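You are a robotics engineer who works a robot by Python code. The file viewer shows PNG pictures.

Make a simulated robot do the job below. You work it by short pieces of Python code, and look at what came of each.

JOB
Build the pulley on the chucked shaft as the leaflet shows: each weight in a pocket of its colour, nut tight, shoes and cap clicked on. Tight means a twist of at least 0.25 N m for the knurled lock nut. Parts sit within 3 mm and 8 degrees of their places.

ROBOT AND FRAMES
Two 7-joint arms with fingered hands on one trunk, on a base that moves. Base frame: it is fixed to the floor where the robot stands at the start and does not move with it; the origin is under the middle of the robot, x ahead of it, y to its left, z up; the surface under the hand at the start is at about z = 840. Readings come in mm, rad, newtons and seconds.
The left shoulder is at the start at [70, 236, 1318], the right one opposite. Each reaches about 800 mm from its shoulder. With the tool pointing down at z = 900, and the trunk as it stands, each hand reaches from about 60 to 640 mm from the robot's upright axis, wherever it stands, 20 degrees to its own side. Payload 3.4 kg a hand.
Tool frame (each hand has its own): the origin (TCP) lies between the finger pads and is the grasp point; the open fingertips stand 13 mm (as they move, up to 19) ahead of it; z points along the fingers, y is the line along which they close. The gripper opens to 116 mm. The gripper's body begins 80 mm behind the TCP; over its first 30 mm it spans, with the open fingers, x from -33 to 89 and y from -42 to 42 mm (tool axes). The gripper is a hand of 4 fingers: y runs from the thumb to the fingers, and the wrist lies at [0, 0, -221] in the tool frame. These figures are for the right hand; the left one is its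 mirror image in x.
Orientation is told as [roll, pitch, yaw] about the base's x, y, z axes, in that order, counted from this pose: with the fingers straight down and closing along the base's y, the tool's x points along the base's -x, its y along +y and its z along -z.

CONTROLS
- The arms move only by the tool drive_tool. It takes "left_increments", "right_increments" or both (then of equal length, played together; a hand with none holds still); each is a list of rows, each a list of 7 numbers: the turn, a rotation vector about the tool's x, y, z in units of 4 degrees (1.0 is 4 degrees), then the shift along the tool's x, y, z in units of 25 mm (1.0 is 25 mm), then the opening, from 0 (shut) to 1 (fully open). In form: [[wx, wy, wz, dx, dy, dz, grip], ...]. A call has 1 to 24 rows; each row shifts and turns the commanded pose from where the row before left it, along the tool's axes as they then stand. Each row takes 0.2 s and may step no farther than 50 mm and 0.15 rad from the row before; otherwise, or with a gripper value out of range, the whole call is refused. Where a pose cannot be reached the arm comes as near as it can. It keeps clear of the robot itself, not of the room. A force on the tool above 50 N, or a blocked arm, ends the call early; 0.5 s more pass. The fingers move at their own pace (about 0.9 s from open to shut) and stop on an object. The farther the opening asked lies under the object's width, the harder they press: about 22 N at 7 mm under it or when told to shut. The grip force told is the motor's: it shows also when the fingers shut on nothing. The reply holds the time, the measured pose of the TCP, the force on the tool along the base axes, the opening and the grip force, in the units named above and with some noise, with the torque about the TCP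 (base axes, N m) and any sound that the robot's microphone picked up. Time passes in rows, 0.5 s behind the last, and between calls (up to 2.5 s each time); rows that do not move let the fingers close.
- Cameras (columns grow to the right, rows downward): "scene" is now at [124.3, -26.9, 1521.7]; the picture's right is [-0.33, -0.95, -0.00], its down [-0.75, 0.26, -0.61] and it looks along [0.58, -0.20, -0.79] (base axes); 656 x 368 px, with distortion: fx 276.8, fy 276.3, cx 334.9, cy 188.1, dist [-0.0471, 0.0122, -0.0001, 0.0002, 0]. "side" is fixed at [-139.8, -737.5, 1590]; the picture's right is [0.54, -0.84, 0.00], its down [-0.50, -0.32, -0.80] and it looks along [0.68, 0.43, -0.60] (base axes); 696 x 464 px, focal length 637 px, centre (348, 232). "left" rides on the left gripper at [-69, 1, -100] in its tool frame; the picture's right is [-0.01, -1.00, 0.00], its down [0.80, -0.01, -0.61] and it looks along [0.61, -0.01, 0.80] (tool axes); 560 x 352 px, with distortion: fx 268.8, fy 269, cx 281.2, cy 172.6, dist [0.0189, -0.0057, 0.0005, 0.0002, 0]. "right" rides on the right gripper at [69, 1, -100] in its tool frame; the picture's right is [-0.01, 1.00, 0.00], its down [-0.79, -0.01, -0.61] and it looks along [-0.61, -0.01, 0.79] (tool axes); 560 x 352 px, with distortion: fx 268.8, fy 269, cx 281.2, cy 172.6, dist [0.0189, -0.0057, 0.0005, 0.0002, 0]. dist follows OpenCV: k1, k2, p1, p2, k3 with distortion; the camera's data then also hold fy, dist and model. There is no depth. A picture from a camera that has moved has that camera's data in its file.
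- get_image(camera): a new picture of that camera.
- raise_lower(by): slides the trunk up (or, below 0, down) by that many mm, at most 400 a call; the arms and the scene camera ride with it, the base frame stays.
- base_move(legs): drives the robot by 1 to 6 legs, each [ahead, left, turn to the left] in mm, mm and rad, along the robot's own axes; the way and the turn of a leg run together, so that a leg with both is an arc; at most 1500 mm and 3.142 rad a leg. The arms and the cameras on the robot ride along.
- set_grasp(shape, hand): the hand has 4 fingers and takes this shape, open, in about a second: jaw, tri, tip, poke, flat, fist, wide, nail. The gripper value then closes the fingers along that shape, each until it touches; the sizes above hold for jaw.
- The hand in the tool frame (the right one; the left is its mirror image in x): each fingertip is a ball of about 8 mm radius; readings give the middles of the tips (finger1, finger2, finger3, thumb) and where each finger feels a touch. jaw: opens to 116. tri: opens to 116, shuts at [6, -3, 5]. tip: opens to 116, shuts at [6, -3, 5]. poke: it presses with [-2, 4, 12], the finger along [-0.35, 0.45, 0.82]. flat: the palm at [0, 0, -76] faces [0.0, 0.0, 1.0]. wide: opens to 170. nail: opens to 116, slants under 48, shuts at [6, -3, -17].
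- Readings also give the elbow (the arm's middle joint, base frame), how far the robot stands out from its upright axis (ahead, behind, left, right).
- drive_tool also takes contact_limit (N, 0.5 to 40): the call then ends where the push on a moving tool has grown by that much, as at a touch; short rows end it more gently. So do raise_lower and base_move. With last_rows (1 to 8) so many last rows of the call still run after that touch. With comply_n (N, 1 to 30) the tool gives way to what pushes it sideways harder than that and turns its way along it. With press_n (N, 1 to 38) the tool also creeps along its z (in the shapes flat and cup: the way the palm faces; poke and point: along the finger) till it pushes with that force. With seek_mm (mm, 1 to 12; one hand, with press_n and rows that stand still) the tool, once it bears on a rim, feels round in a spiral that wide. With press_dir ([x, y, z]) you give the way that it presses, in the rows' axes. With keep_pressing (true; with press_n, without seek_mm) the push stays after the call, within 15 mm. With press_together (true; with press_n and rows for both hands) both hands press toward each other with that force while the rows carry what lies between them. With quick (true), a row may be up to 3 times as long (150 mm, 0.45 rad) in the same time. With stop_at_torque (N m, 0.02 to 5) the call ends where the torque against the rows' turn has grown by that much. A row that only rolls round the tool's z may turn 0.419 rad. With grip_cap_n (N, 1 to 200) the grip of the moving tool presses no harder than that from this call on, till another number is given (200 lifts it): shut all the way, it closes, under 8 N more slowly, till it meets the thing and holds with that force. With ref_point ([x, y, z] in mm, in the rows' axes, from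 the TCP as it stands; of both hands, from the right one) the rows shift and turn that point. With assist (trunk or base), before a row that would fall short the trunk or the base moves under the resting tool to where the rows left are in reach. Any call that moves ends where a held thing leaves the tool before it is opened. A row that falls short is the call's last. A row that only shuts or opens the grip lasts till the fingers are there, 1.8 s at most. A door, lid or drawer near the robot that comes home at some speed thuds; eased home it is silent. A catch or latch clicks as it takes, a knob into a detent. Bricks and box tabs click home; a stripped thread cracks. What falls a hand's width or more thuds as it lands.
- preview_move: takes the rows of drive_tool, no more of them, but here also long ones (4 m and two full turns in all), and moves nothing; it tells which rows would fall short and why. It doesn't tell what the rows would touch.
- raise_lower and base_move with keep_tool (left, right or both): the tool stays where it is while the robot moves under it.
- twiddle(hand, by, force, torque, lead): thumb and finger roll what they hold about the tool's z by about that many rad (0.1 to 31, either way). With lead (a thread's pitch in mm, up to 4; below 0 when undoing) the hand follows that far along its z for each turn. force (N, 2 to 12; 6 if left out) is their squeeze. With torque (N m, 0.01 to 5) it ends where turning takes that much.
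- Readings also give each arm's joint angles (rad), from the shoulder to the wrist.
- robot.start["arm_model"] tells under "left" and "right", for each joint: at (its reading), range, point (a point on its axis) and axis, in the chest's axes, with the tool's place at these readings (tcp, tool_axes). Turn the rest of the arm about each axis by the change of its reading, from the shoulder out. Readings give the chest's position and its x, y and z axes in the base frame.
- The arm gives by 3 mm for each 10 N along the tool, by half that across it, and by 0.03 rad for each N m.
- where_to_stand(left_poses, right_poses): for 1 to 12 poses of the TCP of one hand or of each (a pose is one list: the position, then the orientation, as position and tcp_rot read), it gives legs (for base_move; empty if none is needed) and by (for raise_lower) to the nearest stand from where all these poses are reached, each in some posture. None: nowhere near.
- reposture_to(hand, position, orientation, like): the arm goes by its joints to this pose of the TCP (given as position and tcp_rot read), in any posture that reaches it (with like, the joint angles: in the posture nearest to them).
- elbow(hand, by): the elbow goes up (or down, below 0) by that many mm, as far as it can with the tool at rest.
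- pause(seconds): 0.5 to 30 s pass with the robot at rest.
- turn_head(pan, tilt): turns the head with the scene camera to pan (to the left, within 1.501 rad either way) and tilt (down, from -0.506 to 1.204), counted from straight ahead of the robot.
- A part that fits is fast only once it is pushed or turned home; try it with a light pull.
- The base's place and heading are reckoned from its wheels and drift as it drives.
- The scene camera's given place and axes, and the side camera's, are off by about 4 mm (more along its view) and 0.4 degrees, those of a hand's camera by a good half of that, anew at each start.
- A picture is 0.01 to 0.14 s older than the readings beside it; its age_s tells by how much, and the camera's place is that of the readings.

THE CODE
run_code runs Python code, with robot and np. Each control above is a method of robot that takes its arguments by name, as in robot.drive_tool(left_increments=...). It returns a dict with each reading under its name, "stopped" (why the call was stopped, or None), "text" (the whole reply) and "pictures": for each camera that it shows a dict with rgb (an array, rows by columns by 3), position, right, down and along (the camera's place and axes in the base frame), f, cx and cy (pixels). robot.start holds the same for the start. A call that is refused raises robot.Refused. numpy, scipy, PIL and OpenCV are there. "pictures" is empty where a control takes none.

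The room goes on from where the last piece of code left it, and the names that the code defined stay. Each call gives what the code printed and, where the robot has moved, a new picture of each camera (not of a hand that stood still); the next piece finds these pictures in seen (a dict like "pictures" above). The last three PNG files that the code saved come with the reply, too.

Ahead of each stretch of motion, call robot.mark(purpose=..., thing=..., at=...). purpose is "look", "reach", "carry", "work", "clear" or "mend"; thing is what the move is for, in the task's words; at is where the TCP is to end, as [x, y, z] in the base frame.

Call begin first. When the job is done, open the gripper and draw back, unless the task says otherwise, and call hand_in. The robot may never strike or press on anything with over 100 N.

Request:
begin()

```text
The code runs in /workdir/runs/start0.
clock: 0.0
left_position: [411.0, -31.5, 1331.9]
left_tcp_rot: [0.001, 0.002, 0.002]
left_wrist_force: [-0.1, 0.2, -0.4]
left_moment: [0.01, 0.02, -0.01]
left_width: 115.7
left_grasp_force: 0.1
left_shape: jaw
left_fingertips: [[-19.2, 65.8, 4.9], [18.4, 65.5, 5.0], [19.3, -66.2, 4.8], [-18.2, -65.6, 4.9]]
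left_joint angles: [2.103, 0.126, -1.471, 1.326, -1.082, 1.838, -0.272]
left_elbow: [306.4, 241.6, 1459.9]
right_position: [290.1, -377.3, 1324.5]
right_tcp_rot: [0.001, 0.001, 0.0]
right_wrist_force: [-0.4, -0.6, -0.2]
right_moment: [0.0, 0.0, -0.01]
right_width: 115.9
right_grasp_force: 0.1
right_shape: jaw
right_fingertips: [[18.6, 65.6, 5.0], [-18.0, 66.3, 4.8], [-18.3, -65.9, 5.2], [18.7, -66.1, 5.4]]
right_joint angles: [0.599, 2.15, -0.065, 2.073, -0.846, 1.808, 1.963]
right_elbow: [9.5, -466.1, 1453.3]
trunk travel left (down, up): [-825.0, 115.0]
robot x, y, heading: [-1.0, 0.8, -0.001]
stands out: [506.0, 263.0, 303.0, 543.0]
chest position: [3.8, -2.0, 1317.6]
chest axes: [[1.0, 0.0, -0.0019], [0.0, 1.0, 0.0015], [0.0019, -0.0015, 1.0]]
head pan, tilt: [-0.332, 0.911]
at 0 s; pictures: scene, right, left, side
```

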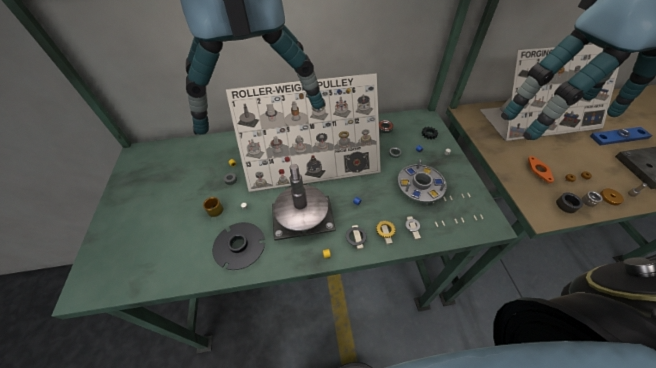

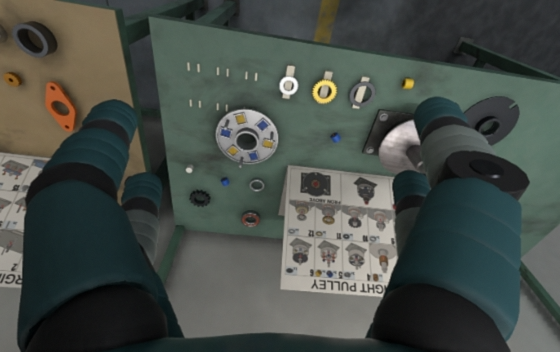

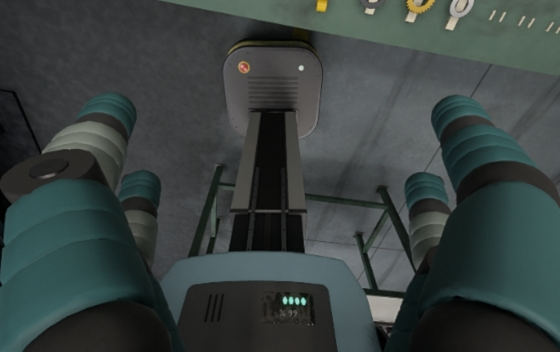

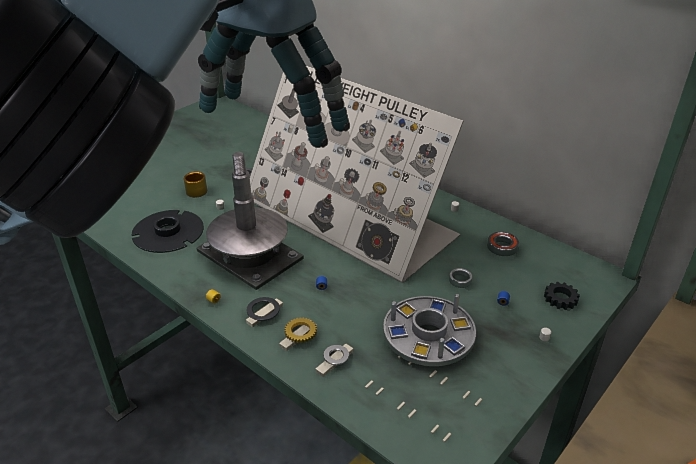

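```python
import cv2, numpy as np
from PIL import Image
print(robot.start.keys())
P=robot.start['pictures']
for k,v in P.items():
    print(k,{a:(b if a!='rgb' else b.shape) for a,b in v.items()})
def crop(pic,box,s,name):
    im=Image.fromarray(pic['rgb']).crop(box)
    im=im.resize((im.width*s,im.height*s),Image.LANCZOS); im.save(name)
crop(P['side'],(240,60,480,290),5,'a.png')
crop(P['scene'],(190,60,500,280),4,'b.png')
crop(P['right'],(160,40,440,300),4,'c.png')
print(robot.start['arm_model'])
```

```text
dict_keys(['stopped', 'text', 'clock', 'left_position', 'left_tcp_rot', 'left_wrist_force', 'left_moment', 'left_width', 'left_grasp_force', 'left_shape', 'left_fingertips', 'left_joint angles', 'left_elbow', 'right_position', 'right_tcp_rot', 'right_wrist_force', 'right_moment', 'right_width', 'right_grasp_force', 'right_shape', 'right_fingertips', 'right_joint angles', 'right_elbow', 'trunk travel left (down, up)', 'robot x, y, heading', 'stands out', 'chest position', 'chest axes', 'head pan, tilt', 'pictures', 'arm_model'])
scene {'position': array([ 124.3,  -26.9, 1521.7]), 'right': array([-3.258e-01, -9.454e-01, -8.000e-04]), 'down': array([-0.7486,  0.2585, -0.6106]), 'along': array([ 0.5775, -0.1984, -0.792 ]), 'f': 276.8, 'cx': 334.9, 'cy': 188.1, 'fy': 276.3, 'dist': array([-0.0471,  0.0122, -0.0001,  0.0002,  0.    ]), 'model': 'radial', 'age_s': 0.121, 'rgb': (368, 656, 3)}
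right {'position': array([ 221.9, -377. , 1423.6]), 'right': array([0.0094, 1.    , 0.0023]), 'down': array([ 0.7959, -0.0089,  0.6053]), 'along': array([ 0.6053, -0.0039, -0.7959]), 'f': 268.8, 'cx': 281.2, 'cy': 172.6, 'fy': 269.0, 'dist': array([ 0.0189, -0.0057,  0.0005,  0.0002,  0.    ]), 'model': 'radial', 'age_s': 0.133, 'rgb': (352, 560, 3)}
left {'position': array([ 480.4,  -31.6, 1432.1]), 'right': array([ 1.160e-02, -9.999e-01,  3.000e-04]), 'down': array([-0.7944, -0.009 ,  0.6073]), 'along': array([-0.6072, -0.0073, -0.7945]), 'f': 268.8, 'cx': 281.2, 'cy': 172.6, 'fy': 269.0, 'dist': array([ 0.0189, -0.0057,  0.0005,  0.0002,  0.    ]), 'model': 'radial', 'age_s': 0.136, 'rgb': (352, 560, 3)}
side {'position': array([-139.8, -737.5, 1590. ]), 'right': array([ 0.5356, -0.8445,  0.    ]), 'down': array([-0.5028, -0.3189, -0.8034]), 'along': array([ 0.6784,  0.4303, -0.5954]), 'f': 637.4, 'cx': 348.0, 'cy': 232.0, 'age_s': 0.13, 'rgb': (464, 696, 3)}
{'left': {'at': [2.10277, 0.12479, -1.47114, 1.32697, -1.0828, 1.83801, -0.27262], 'range': [[-1.15192, 2.96706], [-0.40143, 2.56563], [-2.56563, 2.56563], [0.03491, 2.51327], [-2.86234, 2.86234], [-2.00713, 2.00713], [-3.00197, 3.00197]], 'point': [[67.5, 171.1, 0.0], [67.5, 238.0, -0.1], [137.6, 248.3, 41.3], [302.8, 244.0, 142.2], [351.5, 164.2, 181.2], [405.3, -27.2, 236.4], [405.4, -27.4, 181.4]], 'axis': [[0.0, -1.0, 0.0015], [-0.5088, 0.0013, 0.8609], [-0.8542, -0.1253, -0.5046], [0.5169, -0.1, -0.8502], [-0.2606, 0.9276, -0.2676], [0.9626, 0.271, 0.0019], [-0.0028, 0.0031, 1.0]], 'slides': [False, False, False, False, False, False, False], 'tcp': [405.9, -27.9, 15.0], 'tool_axes': [[-1.0, -0.0018, -0.0028], [-0.0017, 1.0, -0.0031], [0.0028, -0.0031, -1.0]]}, 'right': {'at': [0.59812, 2.14937, -0.06528, 2.07275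, -0.84614, 1.80781, 1.9628], 'range': [[-1.15192, 2.96706], [-0.40143, 2.56563], [-2.56563, 2.56563], [0.03491, 2.51327], [-2.86234, 2.86234], [-2.00713, 2.00713], [-3.00197, 3.00197]], 'point': [[67.5, -167.3, 0.5], [67.5, -234.2, 0.6], [42.2, -302.8, 37.7], [7.6, -464.0, 139.2], [98.8, -449.3, 180.7], [284.0, -372.6, 229.6], [284.2, -372.7, 174.6]], 'axis': [[0.0, -1.0, 0.0015], [-0.8254, -0.0008, -0.5646], [-0.3088, -0.8366, 0.4526], [-0.4179, 0.5468, 0.7256], [0.8976, 0.3719, 0.2367], [-0.3822, 0.9241, -0.0029], [0.0028, -0.0019, -1.0]], 'slides': [False, False, False, False, False, False, False], 'tcp': [284.7, -373.0, 8.1], 'tool_axes': [[-1.0, -0.0001, -0.0028], [-0.0001, 1.0, -0.0019], [0.0028, -0.0019, -1.0]]}}
at 0 s; pictures: a.png, b.png, c.png
```

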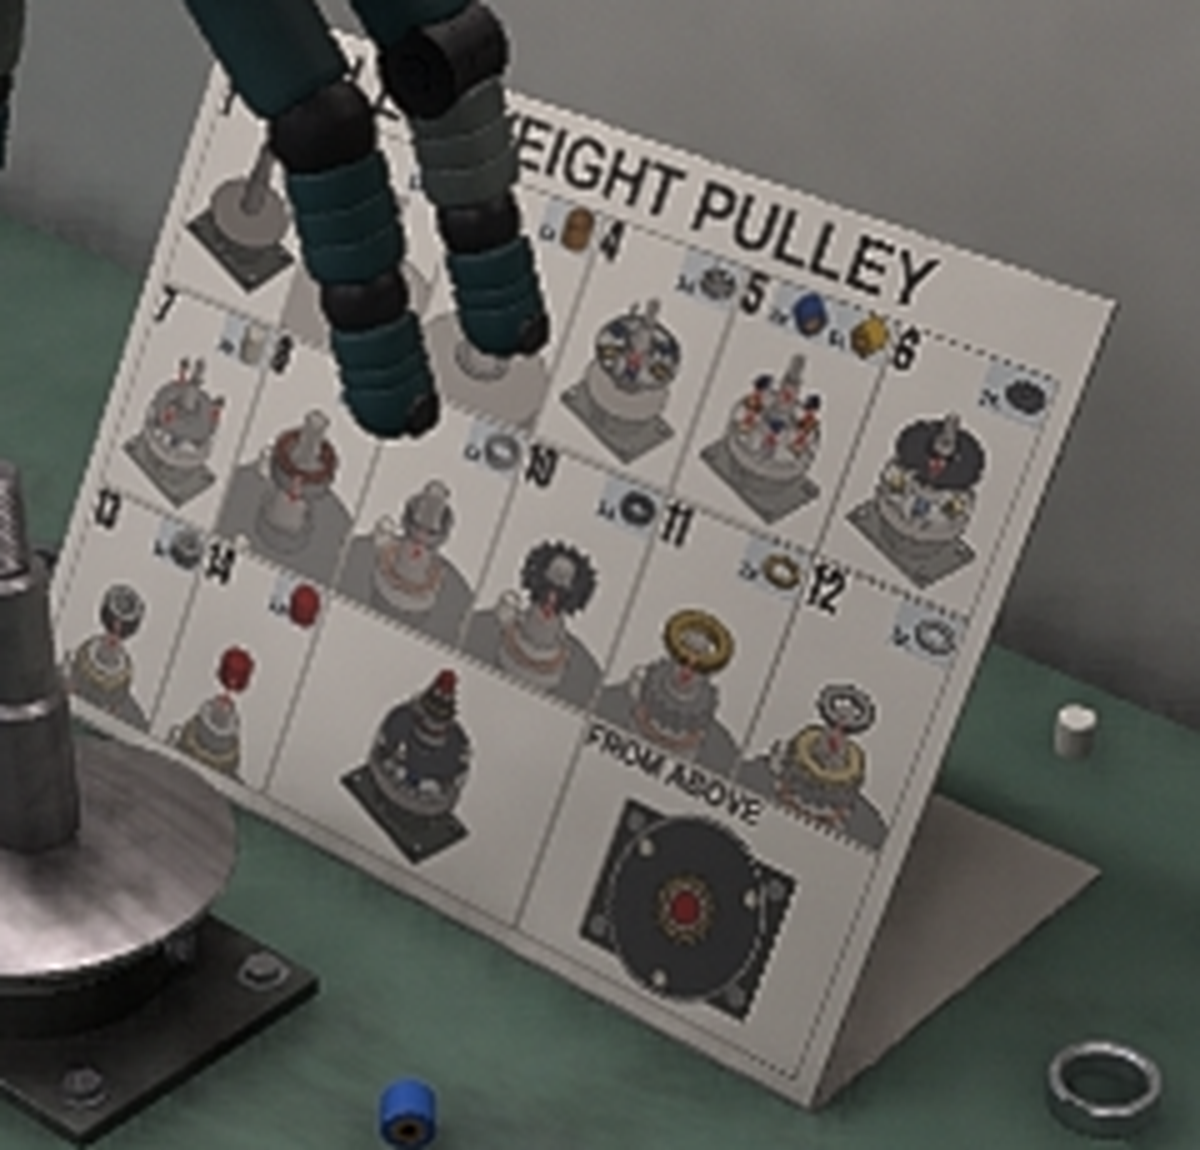

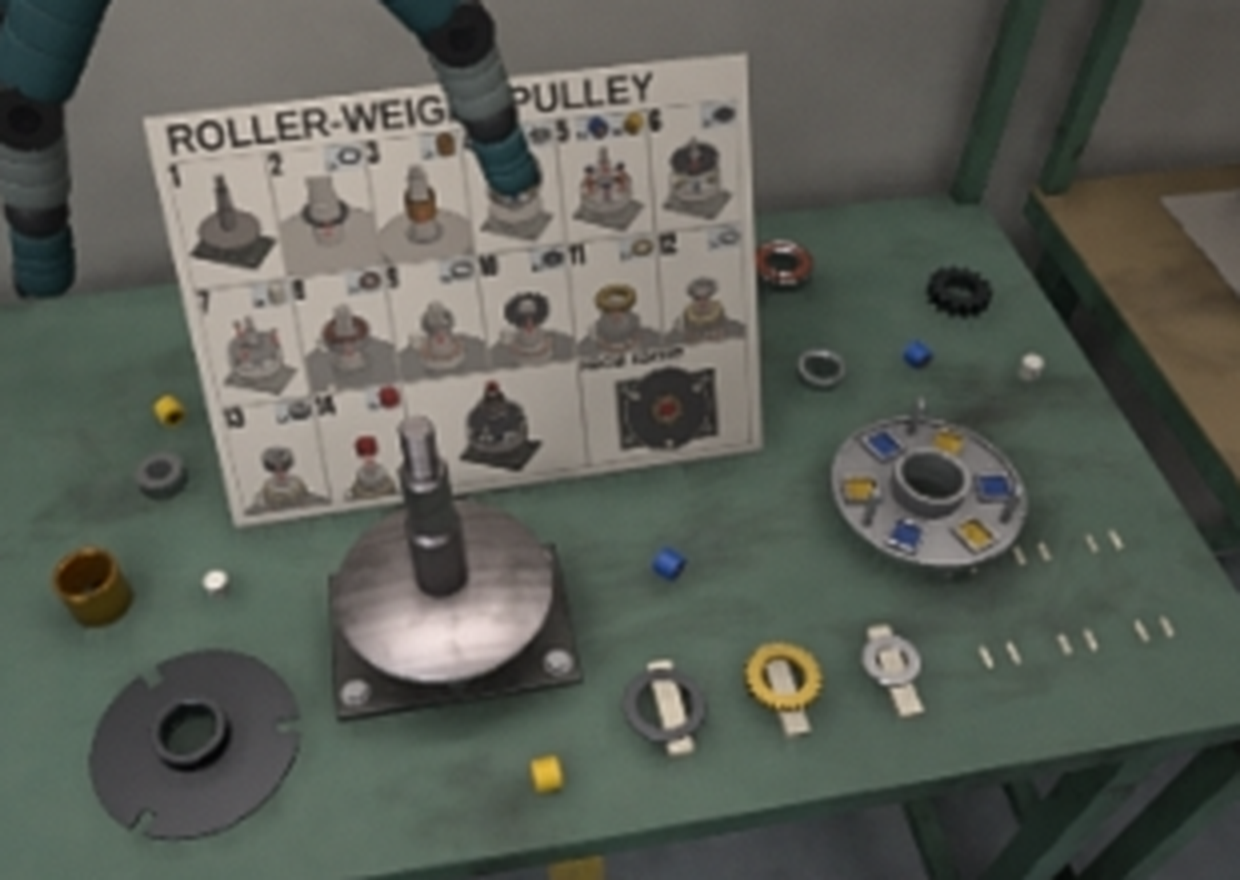

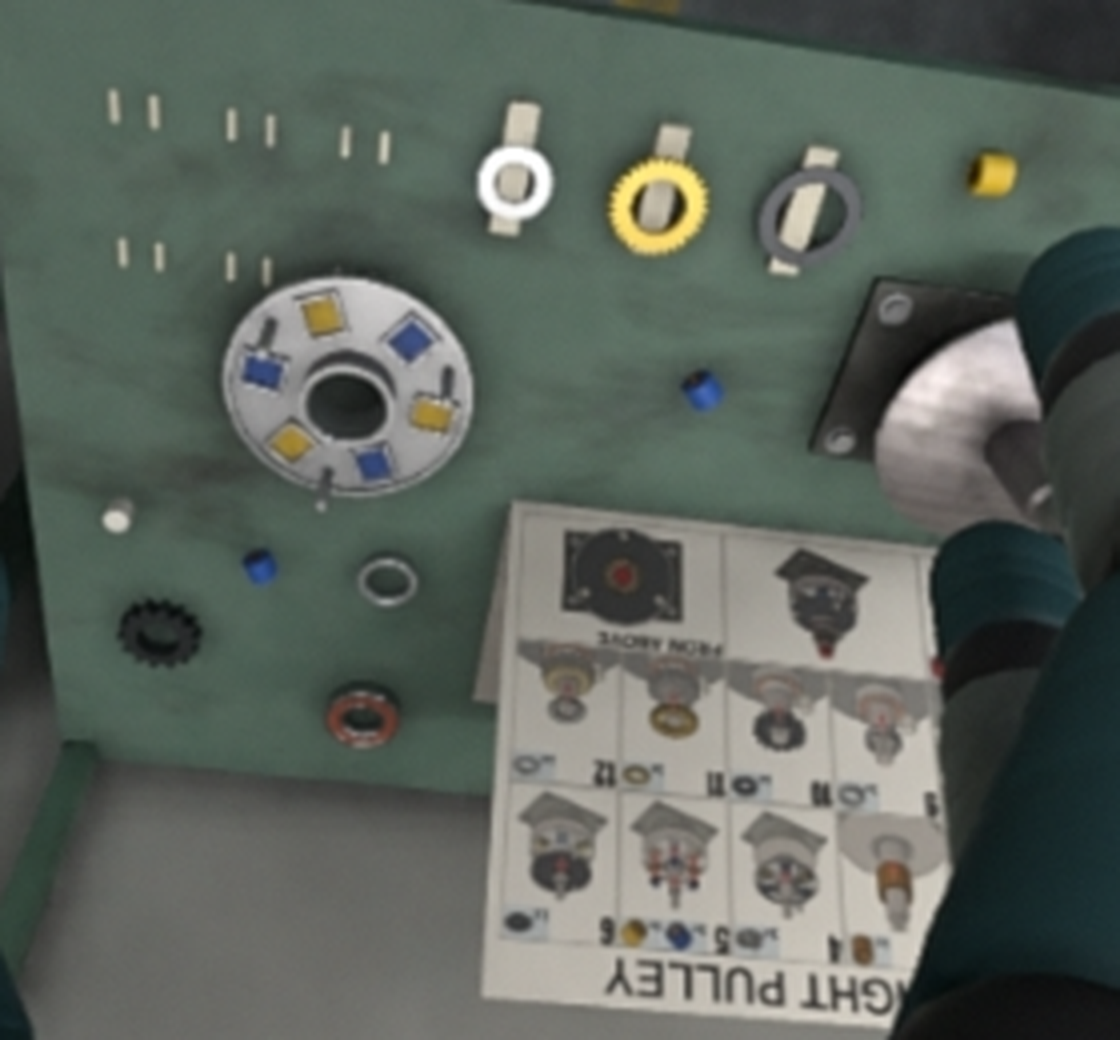

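```python
from scipy.spatial.transform import Rotation as Rot
np.set_printoptions(precision=1,suppress=True,linewidth=160)
def K(p): return np.array([[p['f'],0,p['cx']],[0,p.get('fy',p['f']),p['cy']],[0,0,1.]])
def D(p): return np.array(p.get('dist',np.zeros(5)),float)
def Rc(p):
    M=np.array([p['right'],p['down'],p['along']],float).T
    u,_,vt=np.linalg.svd(M); return u@vt
def ray(p,u,v):
    x=cv2.undistortPoints(np.array([[[u,v]]],float),K(p),D(p))[0,0]
    d=Rc(p)@np.array([x[0],x[1],1.]); return d/np.linalg.norm(d)
def onz(p,u,v,z):
    d=ray(p,u,v); o=np.array(p['position'],float); return o+d*(z-o[2])/d[2]
def proj(p,X):
    X=np.atleast_2d(np.array(X,float)); Xc=(X-p['position'])@Rc(p)
    return cv2.projectPoints(Xc,np.zeros(3),np.zeros(3),K(p),D(p))[0][:,0]
def tri(obs):
    A=np.zeros((3,3));b=np.zeros(3)
    for p,u,v in obs:
        d=ray(p,u,v);M=np.eye(3)-np.outer(d,d);A+=M;b+=M@p['position']
    X=np.linalg.solve(A,b)
    return X,[np.round(proj(p,X)[0]-[u,v],1) for p,u,v in obs]
S,C,R_=P['side'],P['scene'],P['right']
items={'blue1':[(S,321.5,283),(C,357,201),(R_,335.5,137.5)],
'blue2':[(S,503.5,298),(C,419,148.5),(R_,225,181.5)],
'yel1':[(S,213,296),(C,326.5,253.5),(R_,408,83.5)],
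'whiteR top':[(S,545.5,331),(C,448,151),(R_,189,170)],
'bearing':[(S,503,240),(C,386,125),(R_,250.5,220)],
'spacer':[(S,460.5,275),(C,395,151.5),(R_,256.5,185.5)],
'gear':[(S,561.5,293),(C,430,132),(R_,199.5,198.5)],
'washer':[(S,336,355),(C,413,224),(R_,288.5,85.5)],
'ygear':[(S,301,329),(C,386,229),(R_,324.5,91.5)],
'thrust':[(S,263,308),(C,356.5,236),(R_,362.5,93.5)],
'hub':[(S,430,320),(C,423,179),(R_,246.5,140.5)],
'bush top':[(S,194.5,177),(C,212,203.5)],
'whiteL':[(S,220,202),(C,243.5,205)],
'plate':[(S,167,223),(C,237.5,242.5)],
'shaft top':[(S,238,155),(C,294,166)],
}
for k,o in items.items(): print(k,*tri(o))
print('nut',onz(C,230,178,850),'yel2',onz(C,232,162.5,848),'whiteB',onz(S,455,203,853))
for n,uv in dict(tl=(226.5,89),tr=(376.5,73.5),bl=(249,191),br=(380.5,172)).items(): print(n,onz(C,*uv,840))
print(tri([(S,463,120),(C,376.5,73.5),(R_,281,289)]))
print(tri([(S,403,281),(C,380.5,172),(R_,288,165.5)]))
print('leaflet back corner',onz(S,460,234,840))
for uv in [(53,317),(124,147),(436,109),(519,240)]: print(onz(C,*uv,840))
crop(P['side'],(120,130,360,380),5,'a.png')
crop(P['side'],(350,190,600,450),5,'b.png')
```

```text
blue1 [ 552.3 -243.8  846.8] [array([0.3, 0.9]), array([ 0.1, -1. ]), array([ 0.9, -0.6])]
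blue2 [ 685.6 -530.6  849.6] [array([0.9, 0.6]), array([ 0.5, -0.6]), array([ 1.3, -0.5])]
yel1 [ 421.9 -105.6  848.5] [array([-0.6,  1.1]), array([-0. , -1.2]), array([ 0.5, -0.4])]
whiteR top [ 640.4 -617.5  854.9] [array([0.6, 1.1]), array([ 0.6, -1.2]), array([ 1.6, -0.8])]
bearing [ 830.6 -471.7  856.8] [array([0.6, 0.6]), array([ 0.4, -0.9]), array([ 1.1, -0.7])]
spacer [ 699.4 -444.4  851. ] [array([0.9, 1. ]), array([ 0.5, -0.9]), array([ 1.5, -0.6])]
gear [ 746.  -610.9  852.8] [array([0.6, 1. ]), array([ 0.7, -0.7]), array([ 1.4, -0.2])]
washer [ 422.3 -360.2  851.7] [array([0.7, 0.3]), array([ 0.2, -0.2]), array([ 0.8, -0.2])]
ygear [ 435.4 -282.5  852.6] [array([-0.4,  1.3]), array([ 0. , -1.2]), array([ 0.7, -0.5])]
thrust [ 442.7 -198.5  850.1] [array([-0.5,  1.4]), array([ 0.1, -1. ]), array([ 0.7, -0.1])]
hub [ 544.6 -457.6  873.7] [array([0.1, 1.6]), array([ 0.6, -0.8]), array([1.3, 0.1])]
bush top [662.7 161.1 873.8] [array([-1. ,  1.1]), array([-0. , -1.1])]
whiteL [647.2  79.4 848.3] [array([-0.9,  1. ]), array([-0., -1.])]
plate [525.9 109.6 855.8] [array([-1.5,  1.4]), array([ 0.1, -1.5])]
shaft top [ 555.7  -76.7 1054.2] [array([ 0., -0.]), array([0., 0.])]
nut [761.2 106.6 850. ] yel2 [829.7  93.6 848. ] whiteB [ 903.6 -337.8  853. ]
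tl [1295.    72.2  840. ]
tr [1193.1 -598.3  840. ]
bl [697.5  57.8 840. ]
br [ 635.6 -359.8  840. ]
(array([ 785. , -380.5, 1103.2]), [array([0.4, 0.2]), array([ 0.2, -1. ]), array([ 0.7, -1.2])])
(array([ 637.5, -360.2,  843.2]), [array([-0.1,  0.9]), array([ 0. , -1.1]), array([ 0.5, -0.7])])
leaflet back corner [ 827.2 -385.1  840. ]
[474.5 557.4 840. ]
[1048.3  462.6  840. ]
[ 870.1 -715.1  840. ]
[ 283.8 -619.3  840. ]
at 0 s; pictures: a.png, b.png
```

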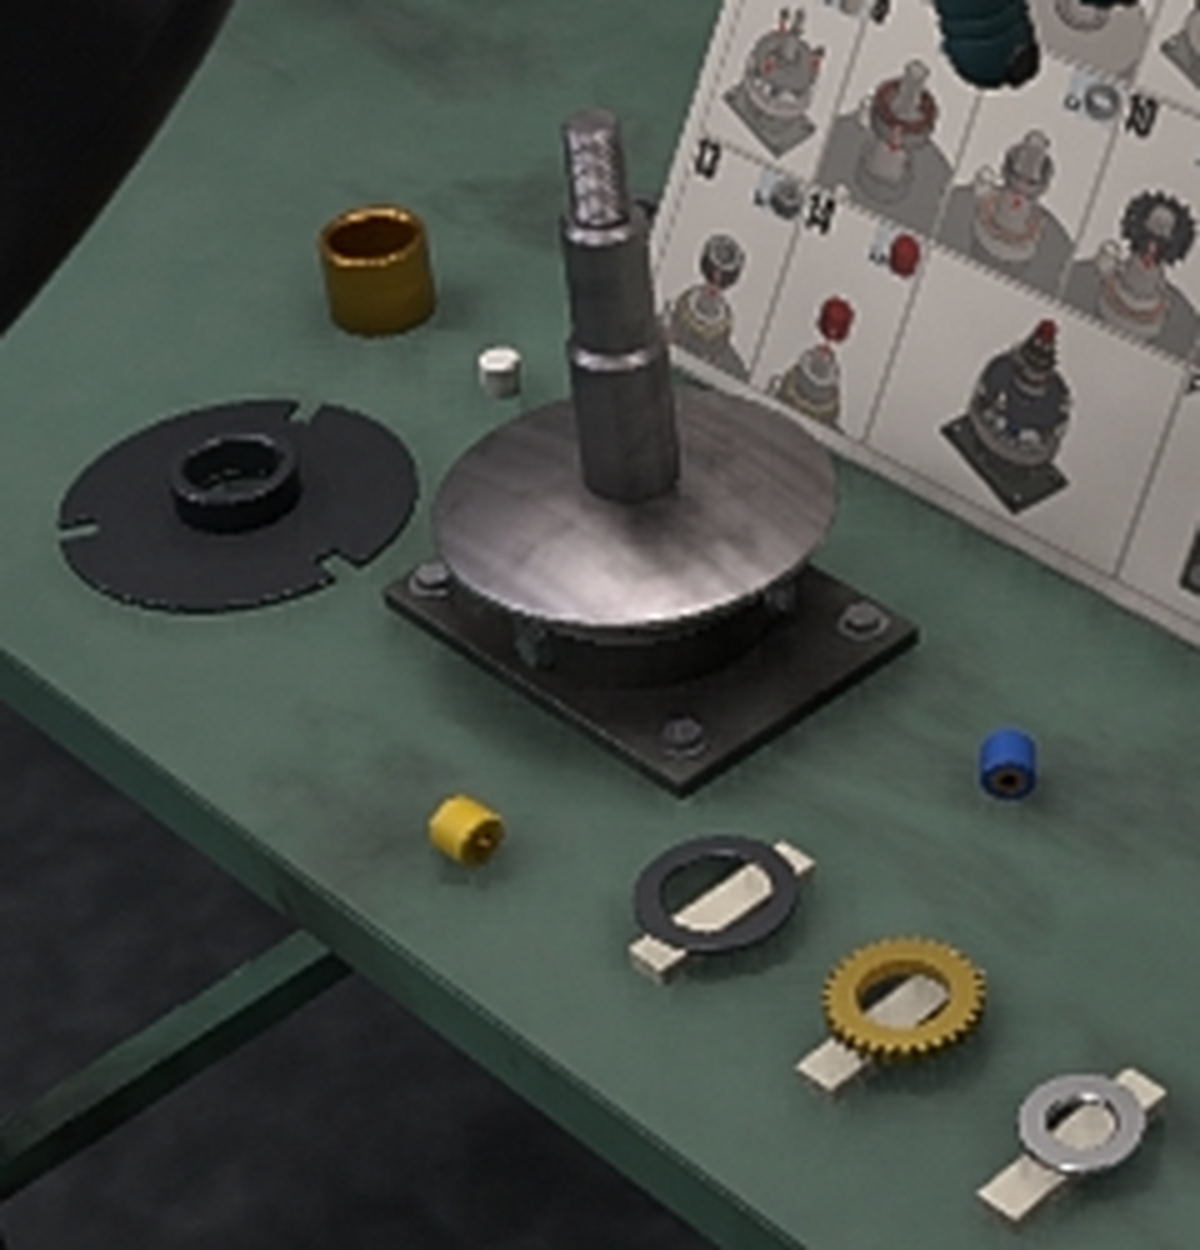

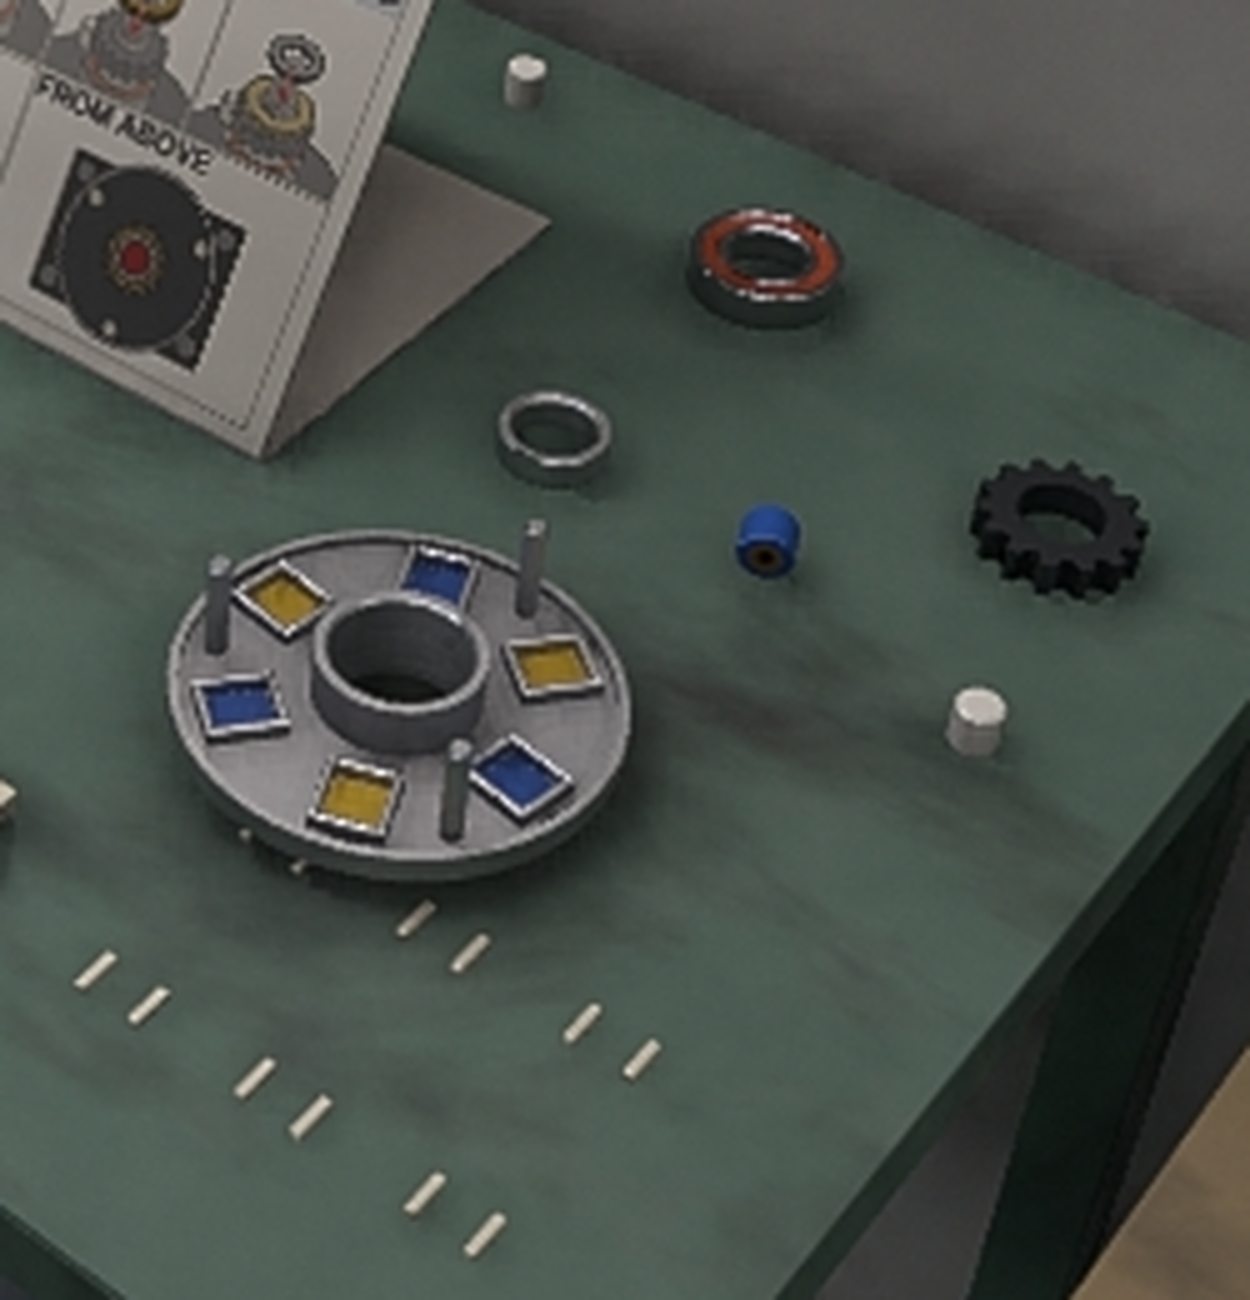

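```python
import time
def grab(cam,n=1):
    ps=[robot.get_image(camera=cam)['pictures'][cam] for i in range(n)]
    p=dict(ps[-1]); p['rgb']=np.mean([q['rgb'].astype(float) for q in ps],0).round().astype(np.uint8)
    for k in ['position','right','down','along']: p[k]=np.mean([q[k] for q in ps],0)
    return p
t=time.time()
S0=grab('side',6);C0=grab('scene',6);R0=grab('right',6);L0=grab('left',3)
print(time.time()-t, robot.get_image(camera='side')['text'])
def zoom(p,box,s,name,gamma=1.0,grid=10,pts=None):
    x0,y0,x1,y1=box
    im=p['rgb'] if isinstance(p,dict) else p
    M=np.array([[s,0,(-x0+0.5)*s-0.5],[0,s,(-y0+0.5)*s-0.5]],float)
    o=cv2.warpAffine(im,M,(int((x1-x0)*s),int((y1-y0)*s)),flags=cv2.INTER_CUBIC)
    o=(255*(o/255.)**gamma).astype(np.uint8).copy()
    f=lambda u,v:((u-x0+0.5)*s-0.5,(v-y0+0.5)*s-0.5)
    if grid:
        for u in range(int(np.ceil(x0/grid))*grid,x1,grid):
            a=int(round(f(u,0)[0])); cv2.line(o,(a,0),(a,8),(255,255,0),1); cv2.putText(o,str(u),(a-12,20),0,0.4,(255,255,0),1)
        for v in range(int(np.ceil(y0/grid))*grid,y1,grid):
            a=int(round(f(0,v)[1])); cv2.line(o,(0,a),(8,a),(255,255,0),1); cv2.putText(o,str(v),(10,a+4),0,0.4,(255,255,0),1)
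    if pts is not None:
        for i,pp in enumerate(pts):
            col=[(255,0,0),(0,255,0),(0,200,255),(255,0,255),(255,160,0)][i%5]
            for u,v in np.atleast_2d(pp):
                a,b=f(u,v)
                if abs(a)<1e4 and abs(b)<1e4: cv2.circle(o,(int(round(a*16)),int(round(b*16))),18,col,-1,cv2.LINE_AA,4)
    if name: Image.fromarray(o).save(name)
    return o
zoom(S0,(185,140,315,300),7,'a.png',0.8)
zoom(C0,(200,145,345,275),7,'b.png',0.8)
zoom(C0,(0,0,656,368),2,'c.png',0.8,grid=50)
```

```text
7.633554220199585 taken
at 0 s; pictures: a.png, b.png, c.png
```

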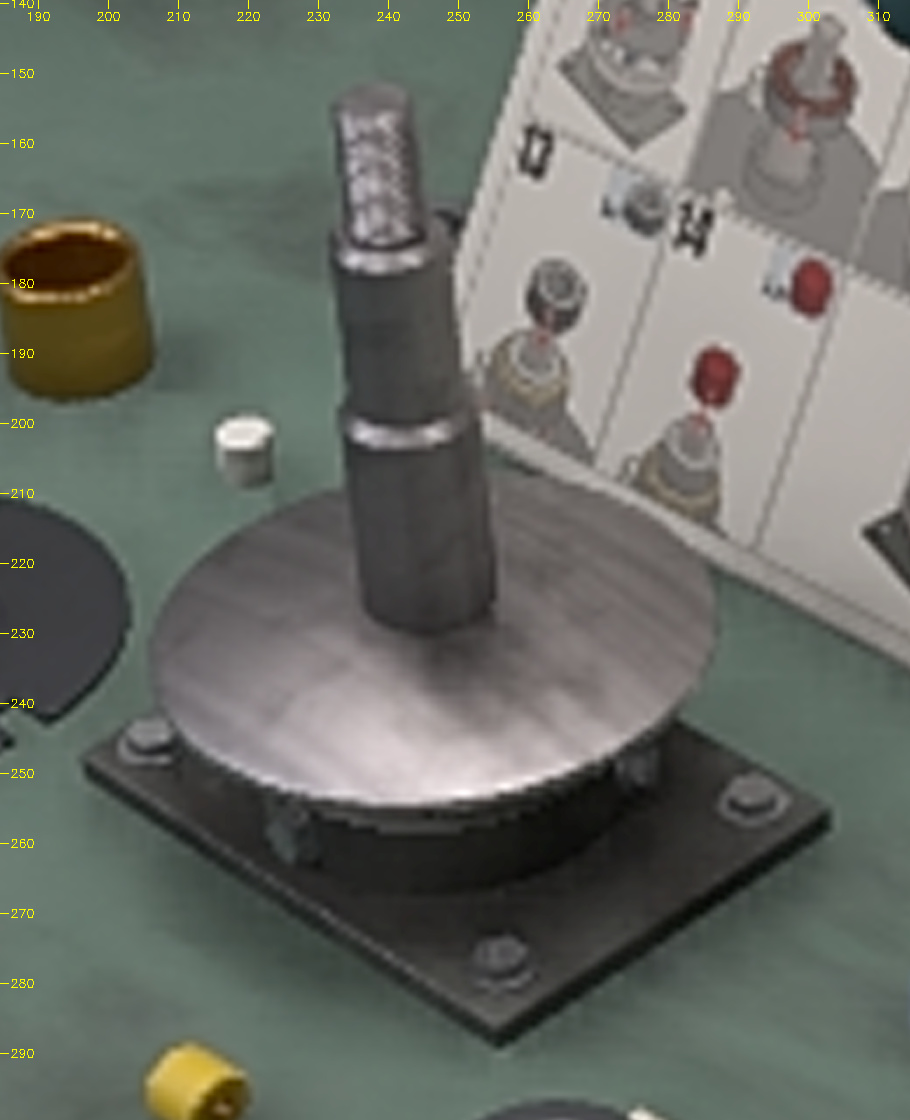

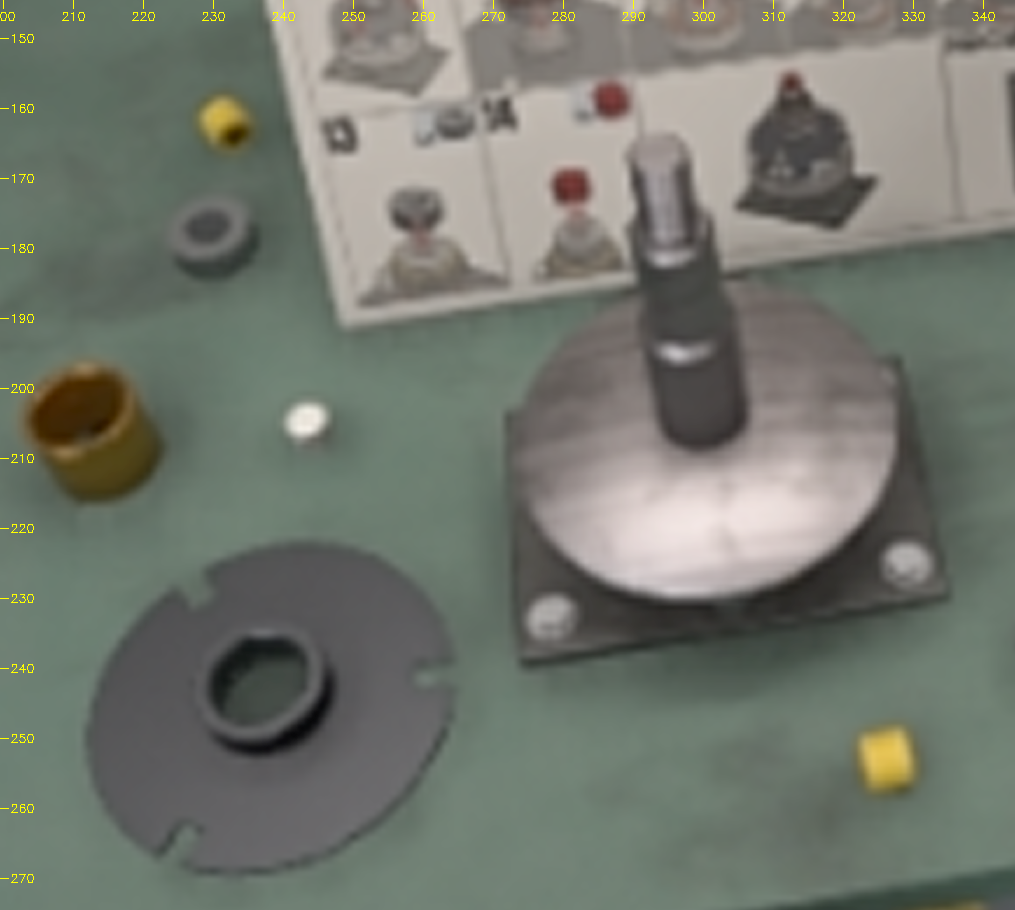

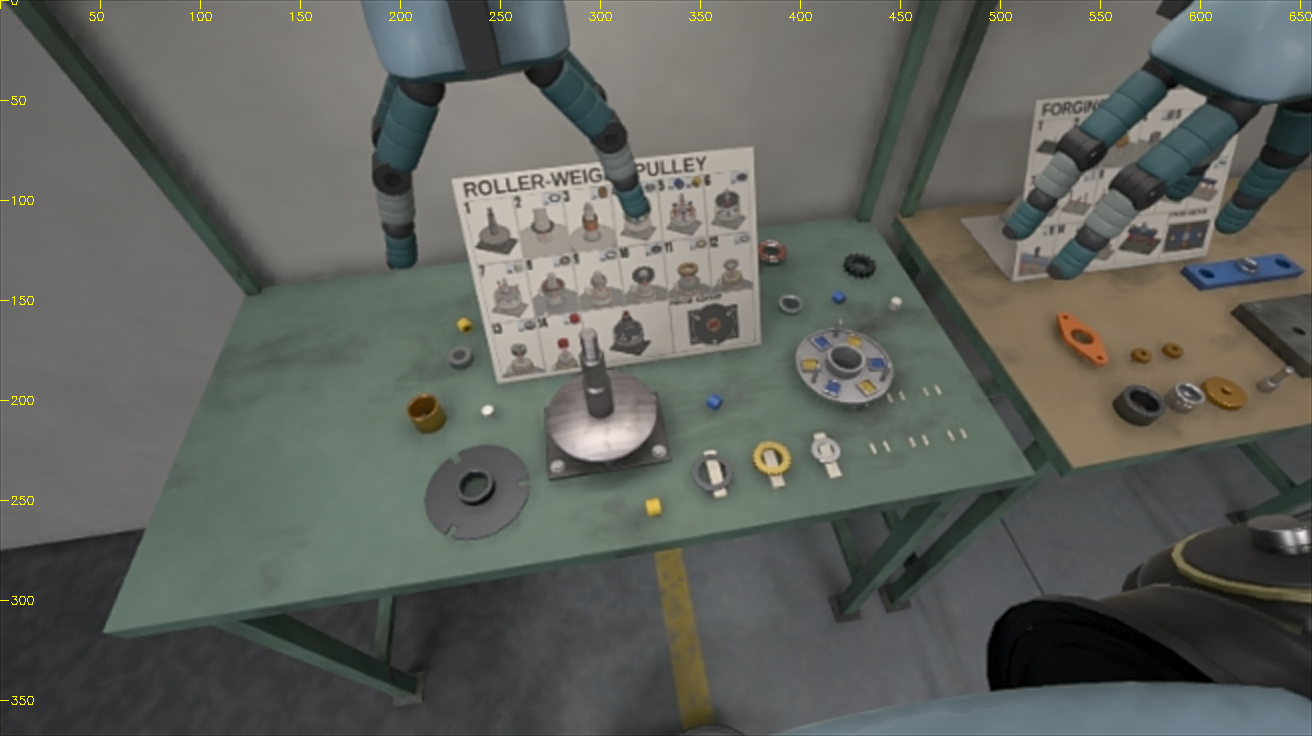

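```python
from scipy.optimize import least_squares
for o in [[(S0,196.5,248),(C0,273.8,239)],[(S0,256,286.5),(C0,335,229.5),(R0,379.5,109.5)],[(S0,303,255.5),(C0,328,195.5),(R0,362.5,152.5)],
          [(S0,256,276),(C0,329,224.8),(R0,383.5,117)],[(S0,206,244.5),(C0,278.3,232.5)],[(S0,237.8,154.5),(C0,293.7,166.3)]]:
    print(*tri(o))
def circ(c,r,n=60,a0=0,a1=2*np.pi):
    a=np.linspace(a0,a1,n,endpoint=False); return np.array(c,float)+np.c_[r*np.cos(a),r*np.sin(a),0*a]
def fitcirc(obs,x0,fix={}):
    # obs: list of (pic,[pixels]); params cx,cy,z,r
    names=['x','y','z','r']; free=[i for i,n in enumerate(names) if n not in fix]
    def full(v):
        x=np.array(x0,float); x[free]=v
        for n in fix: x[names.index(n)]=fix[n]
        return x
    def res(v):
        x=full(v);r=[]
        for p,px in obs:
            for u,w in px:
                q=onz(p,u,w,x[2]); r.append(np.hypot(*(q[:2]-x[:2]))-x[3])
        return r
    s=least_squares(res,np.array(x0,float)[free]); return full(s.x),np.std(s.fun)
rimS=[(206,233),(208,225),(218,215),(230,210),(262,207.7),(278,212.5),(286.7,223),(284,235),(273,246),(255,253),(240,254.7),(222,251.5),(211,243)]
rimC=[(273,211),(275,200),(282,191),(308,184.8),(320,191),(327.5,203),(325,215),(316,225),(300,230.3),(285,227),(276,219)]
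print(fitcirc([(S0,rimS),(C0,rimC)],[560,-70,890,75]))
```

```text
[509.6  16.7 844.4] [array([-0.9,  0.9]), array([ 0. , -0.9])]
[ 482.9 -150.9  845.2] [array([-0.2,  1.5]), array([ 0.2, -0.9]), array([1., 0.])]
[ 600.3 -168.9  844.1] [array([0.2, 1. ]), array([ 0.2, -0.6]), array([ 0.8, -0. ])]
[ 498.9 -139.2  851.7] [array([-0. ,  1.8]), array([ 0.4, -0.9]), array([1.4, 0.2])]
[520.2   0.6 852.7] [array([-0.8,  0.8]), array([ 0. , -0.8])]
[ 555.6  -76.  1054.4] [array([-0.2,  0.3]), array([-0. , -0.2])]
(array([554.7, -75. , 897.9,  74.1]), np.float64(1.929453391837606))
at 0 s; pictures: none, as the robot has not moved
```

```python
ax=np.array([555.3,-75.6])
def zfor(p,v,r,ax):
    # height at which the near point of a circle of radius r projects on row v
    d=np.array(p['position'][:2])-ax; d/=np.linalg.norm(d); q=ax+d*r
    zs=np.arange(840,1100,.25); vv=proj(p,np.c_[np.tile(q,(len(zs),1)),zs])[:,1]
    return zs[np.argmin(abs(vv-v))]
def mmpx(p,X): return ((np.array(X)-p['position'])@p['along'])/p['f']
for n,z,w in [('thread',1040,11.6),('mid',995,16.3),('low',940,19.3)]: print(n,w*mmpx(S0,[*ax,z]))
print('base',zfor(S0,230,16,ax),zfor(C0,208.8,16,ax))
print('step1',zfor(S0,203.3,16,ax),zfor(S0,200,13,ax))
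print('step2',zfor(S0,178.3,13,ax),zfor(S0,174.5,9,ax))
zoom(S0,(375,280,490,380),9,'a.png',0.8)
zoom(S0,(235,270,365,385),8,'b.png',0.8)
zoom(S0,(125,165,235,260),9,'c.png',0.7)
```

```text
thread 19.724757383118916
mid 28.401852656102918
low 34.62074241135865
base 908.25 902.0
step1 966.25 971.25
step2 1015.75 1021.0
at 0 s; pictures: a.png, b.png, c.png
```

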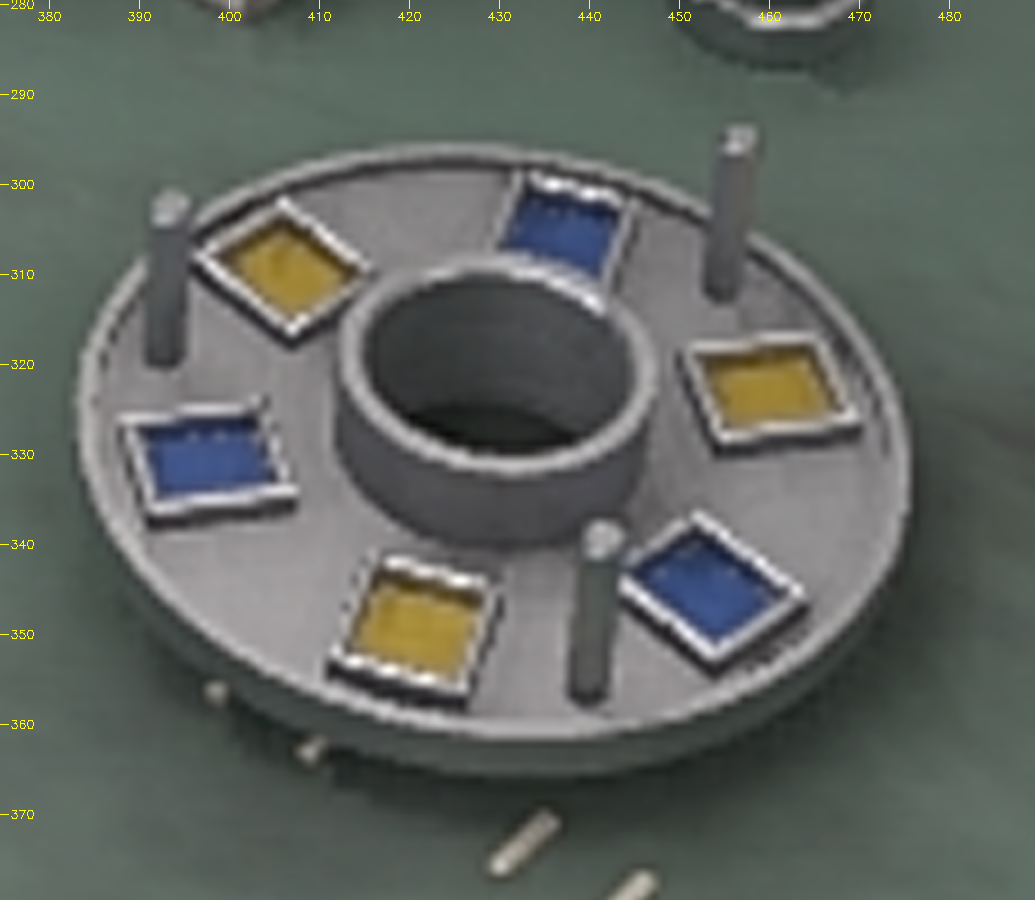

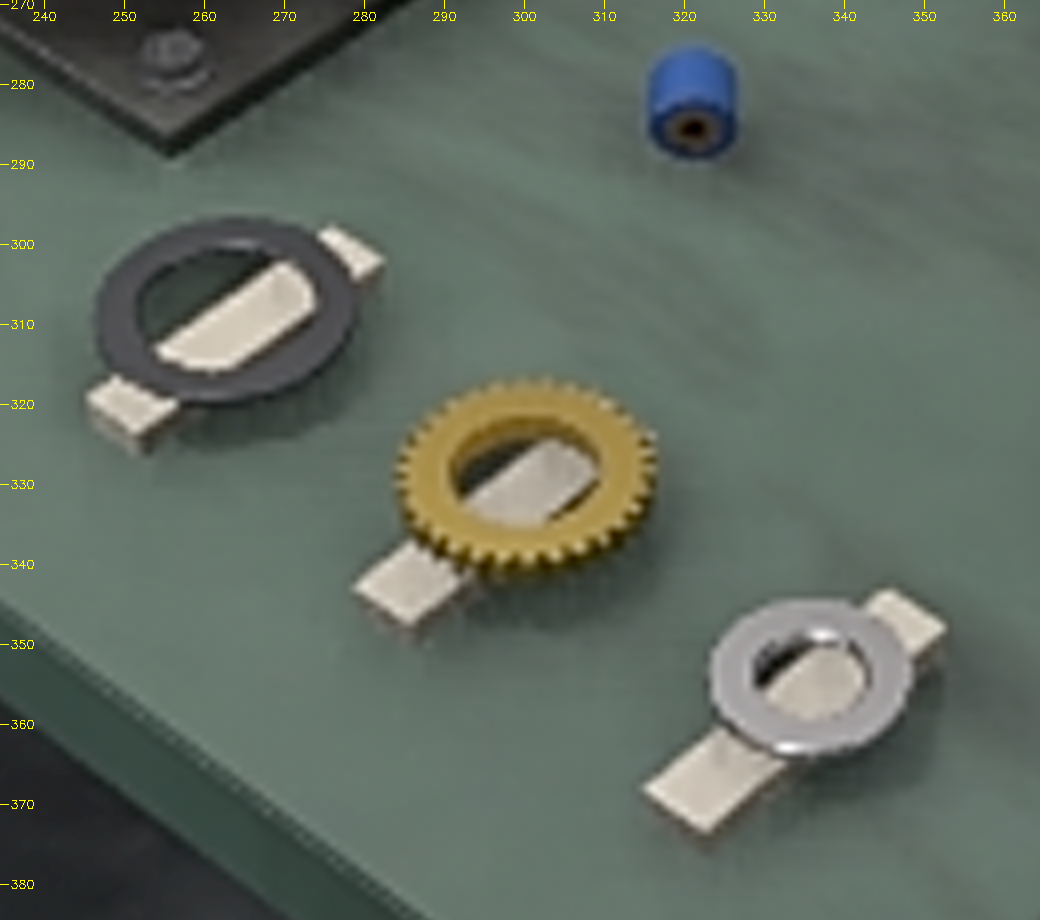

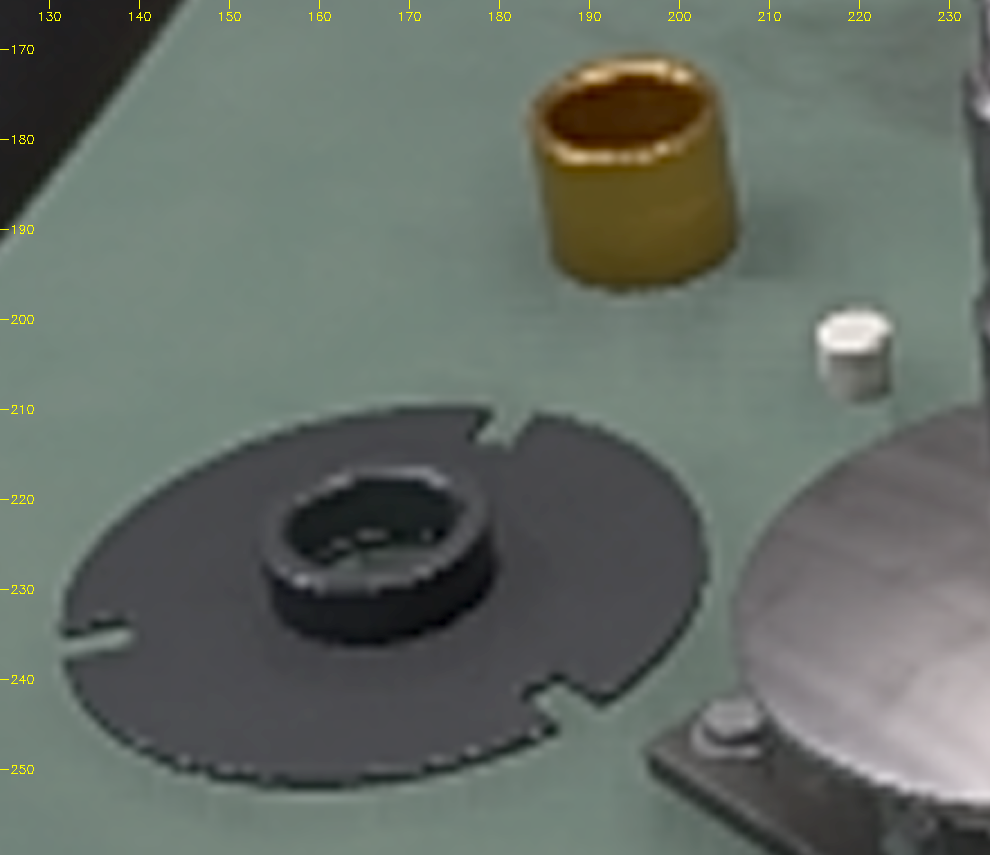

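```python
for uv in [(204,345),(423,303),(448,298),(191,328)]: print('leg',onz(C0,*uv,0))
print('leg side',onz(S0,120,410,0))
for z in (200,300,400): print(z,[onz(L0,*uv,z) for uv in [(272,42),(223,90),(323,90),(250,112),(296,112)]])
zoom(L0,(100,0,460,352),3,'a.png',0.6,grid=20)
poses_r=[[443,-198,855,0,0,0],[545,-458,875,0,0,0],[555,-76,1090,0,0,0],[555,-76,960,0,0,0],[686,-531,853,0,0,0],[831,-472,855,0,0,0],[746,-611,855,0,0,0],[422,-360,855,0,0,0],[422,-106,853,0,0,0]]
poses_l=[[663,161,875,0,0,0],[555,-76,1090,0,0,0],[830,94,853,0,0,0],[526,110,858,0,0,0],[761,107,855,0,0,0]]
print(robot.where_to_stand(left_poses=poses_l,right_poses=poses_r))
```

```text
leg [522.4 517.    0. ]
leg [ 352.5 -598.5    0. ]
leg [ 329.9 -738.7    0. ]
leg [622.9 575.4   0. ]
leg side [532.2 510.3   0. ]
200 [array([227.7,   3.7, 200. ]), array([ 20.2, 234.2, 200. ]), array([  25.7, -232.3,  200. ]), array([-88.2, 114.9, 200. ]), array([ -85.6, -111.3,  200. ])]
300 [array([248.2,   0.9, 300. ]), array([ 57.6, 212.6, 300. ]), array([  62.6, -216. ,  300. ]), array([-42.1, 103. , 300. ]), array([ -39.6, -104.9,  300. ])]
400 [array([268.7,  -2. , 400. ]), array([ 94.9, 191. , 400. ]), array([  99.5, -199.7,  400. ]), array([  4.1,  91.1, 400. ]), array([  6.3, -98.4, 400. ])]
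{'stopped': None, 'text': 'legs: [[300.0, -150.0, 0.0]]\nby: 0.0', 'legs': [[300.0, -150.0, 0.0]], 'by': 0.0, 'pictures': {}}
at 0 s; pictures: scene, side, a.png
```

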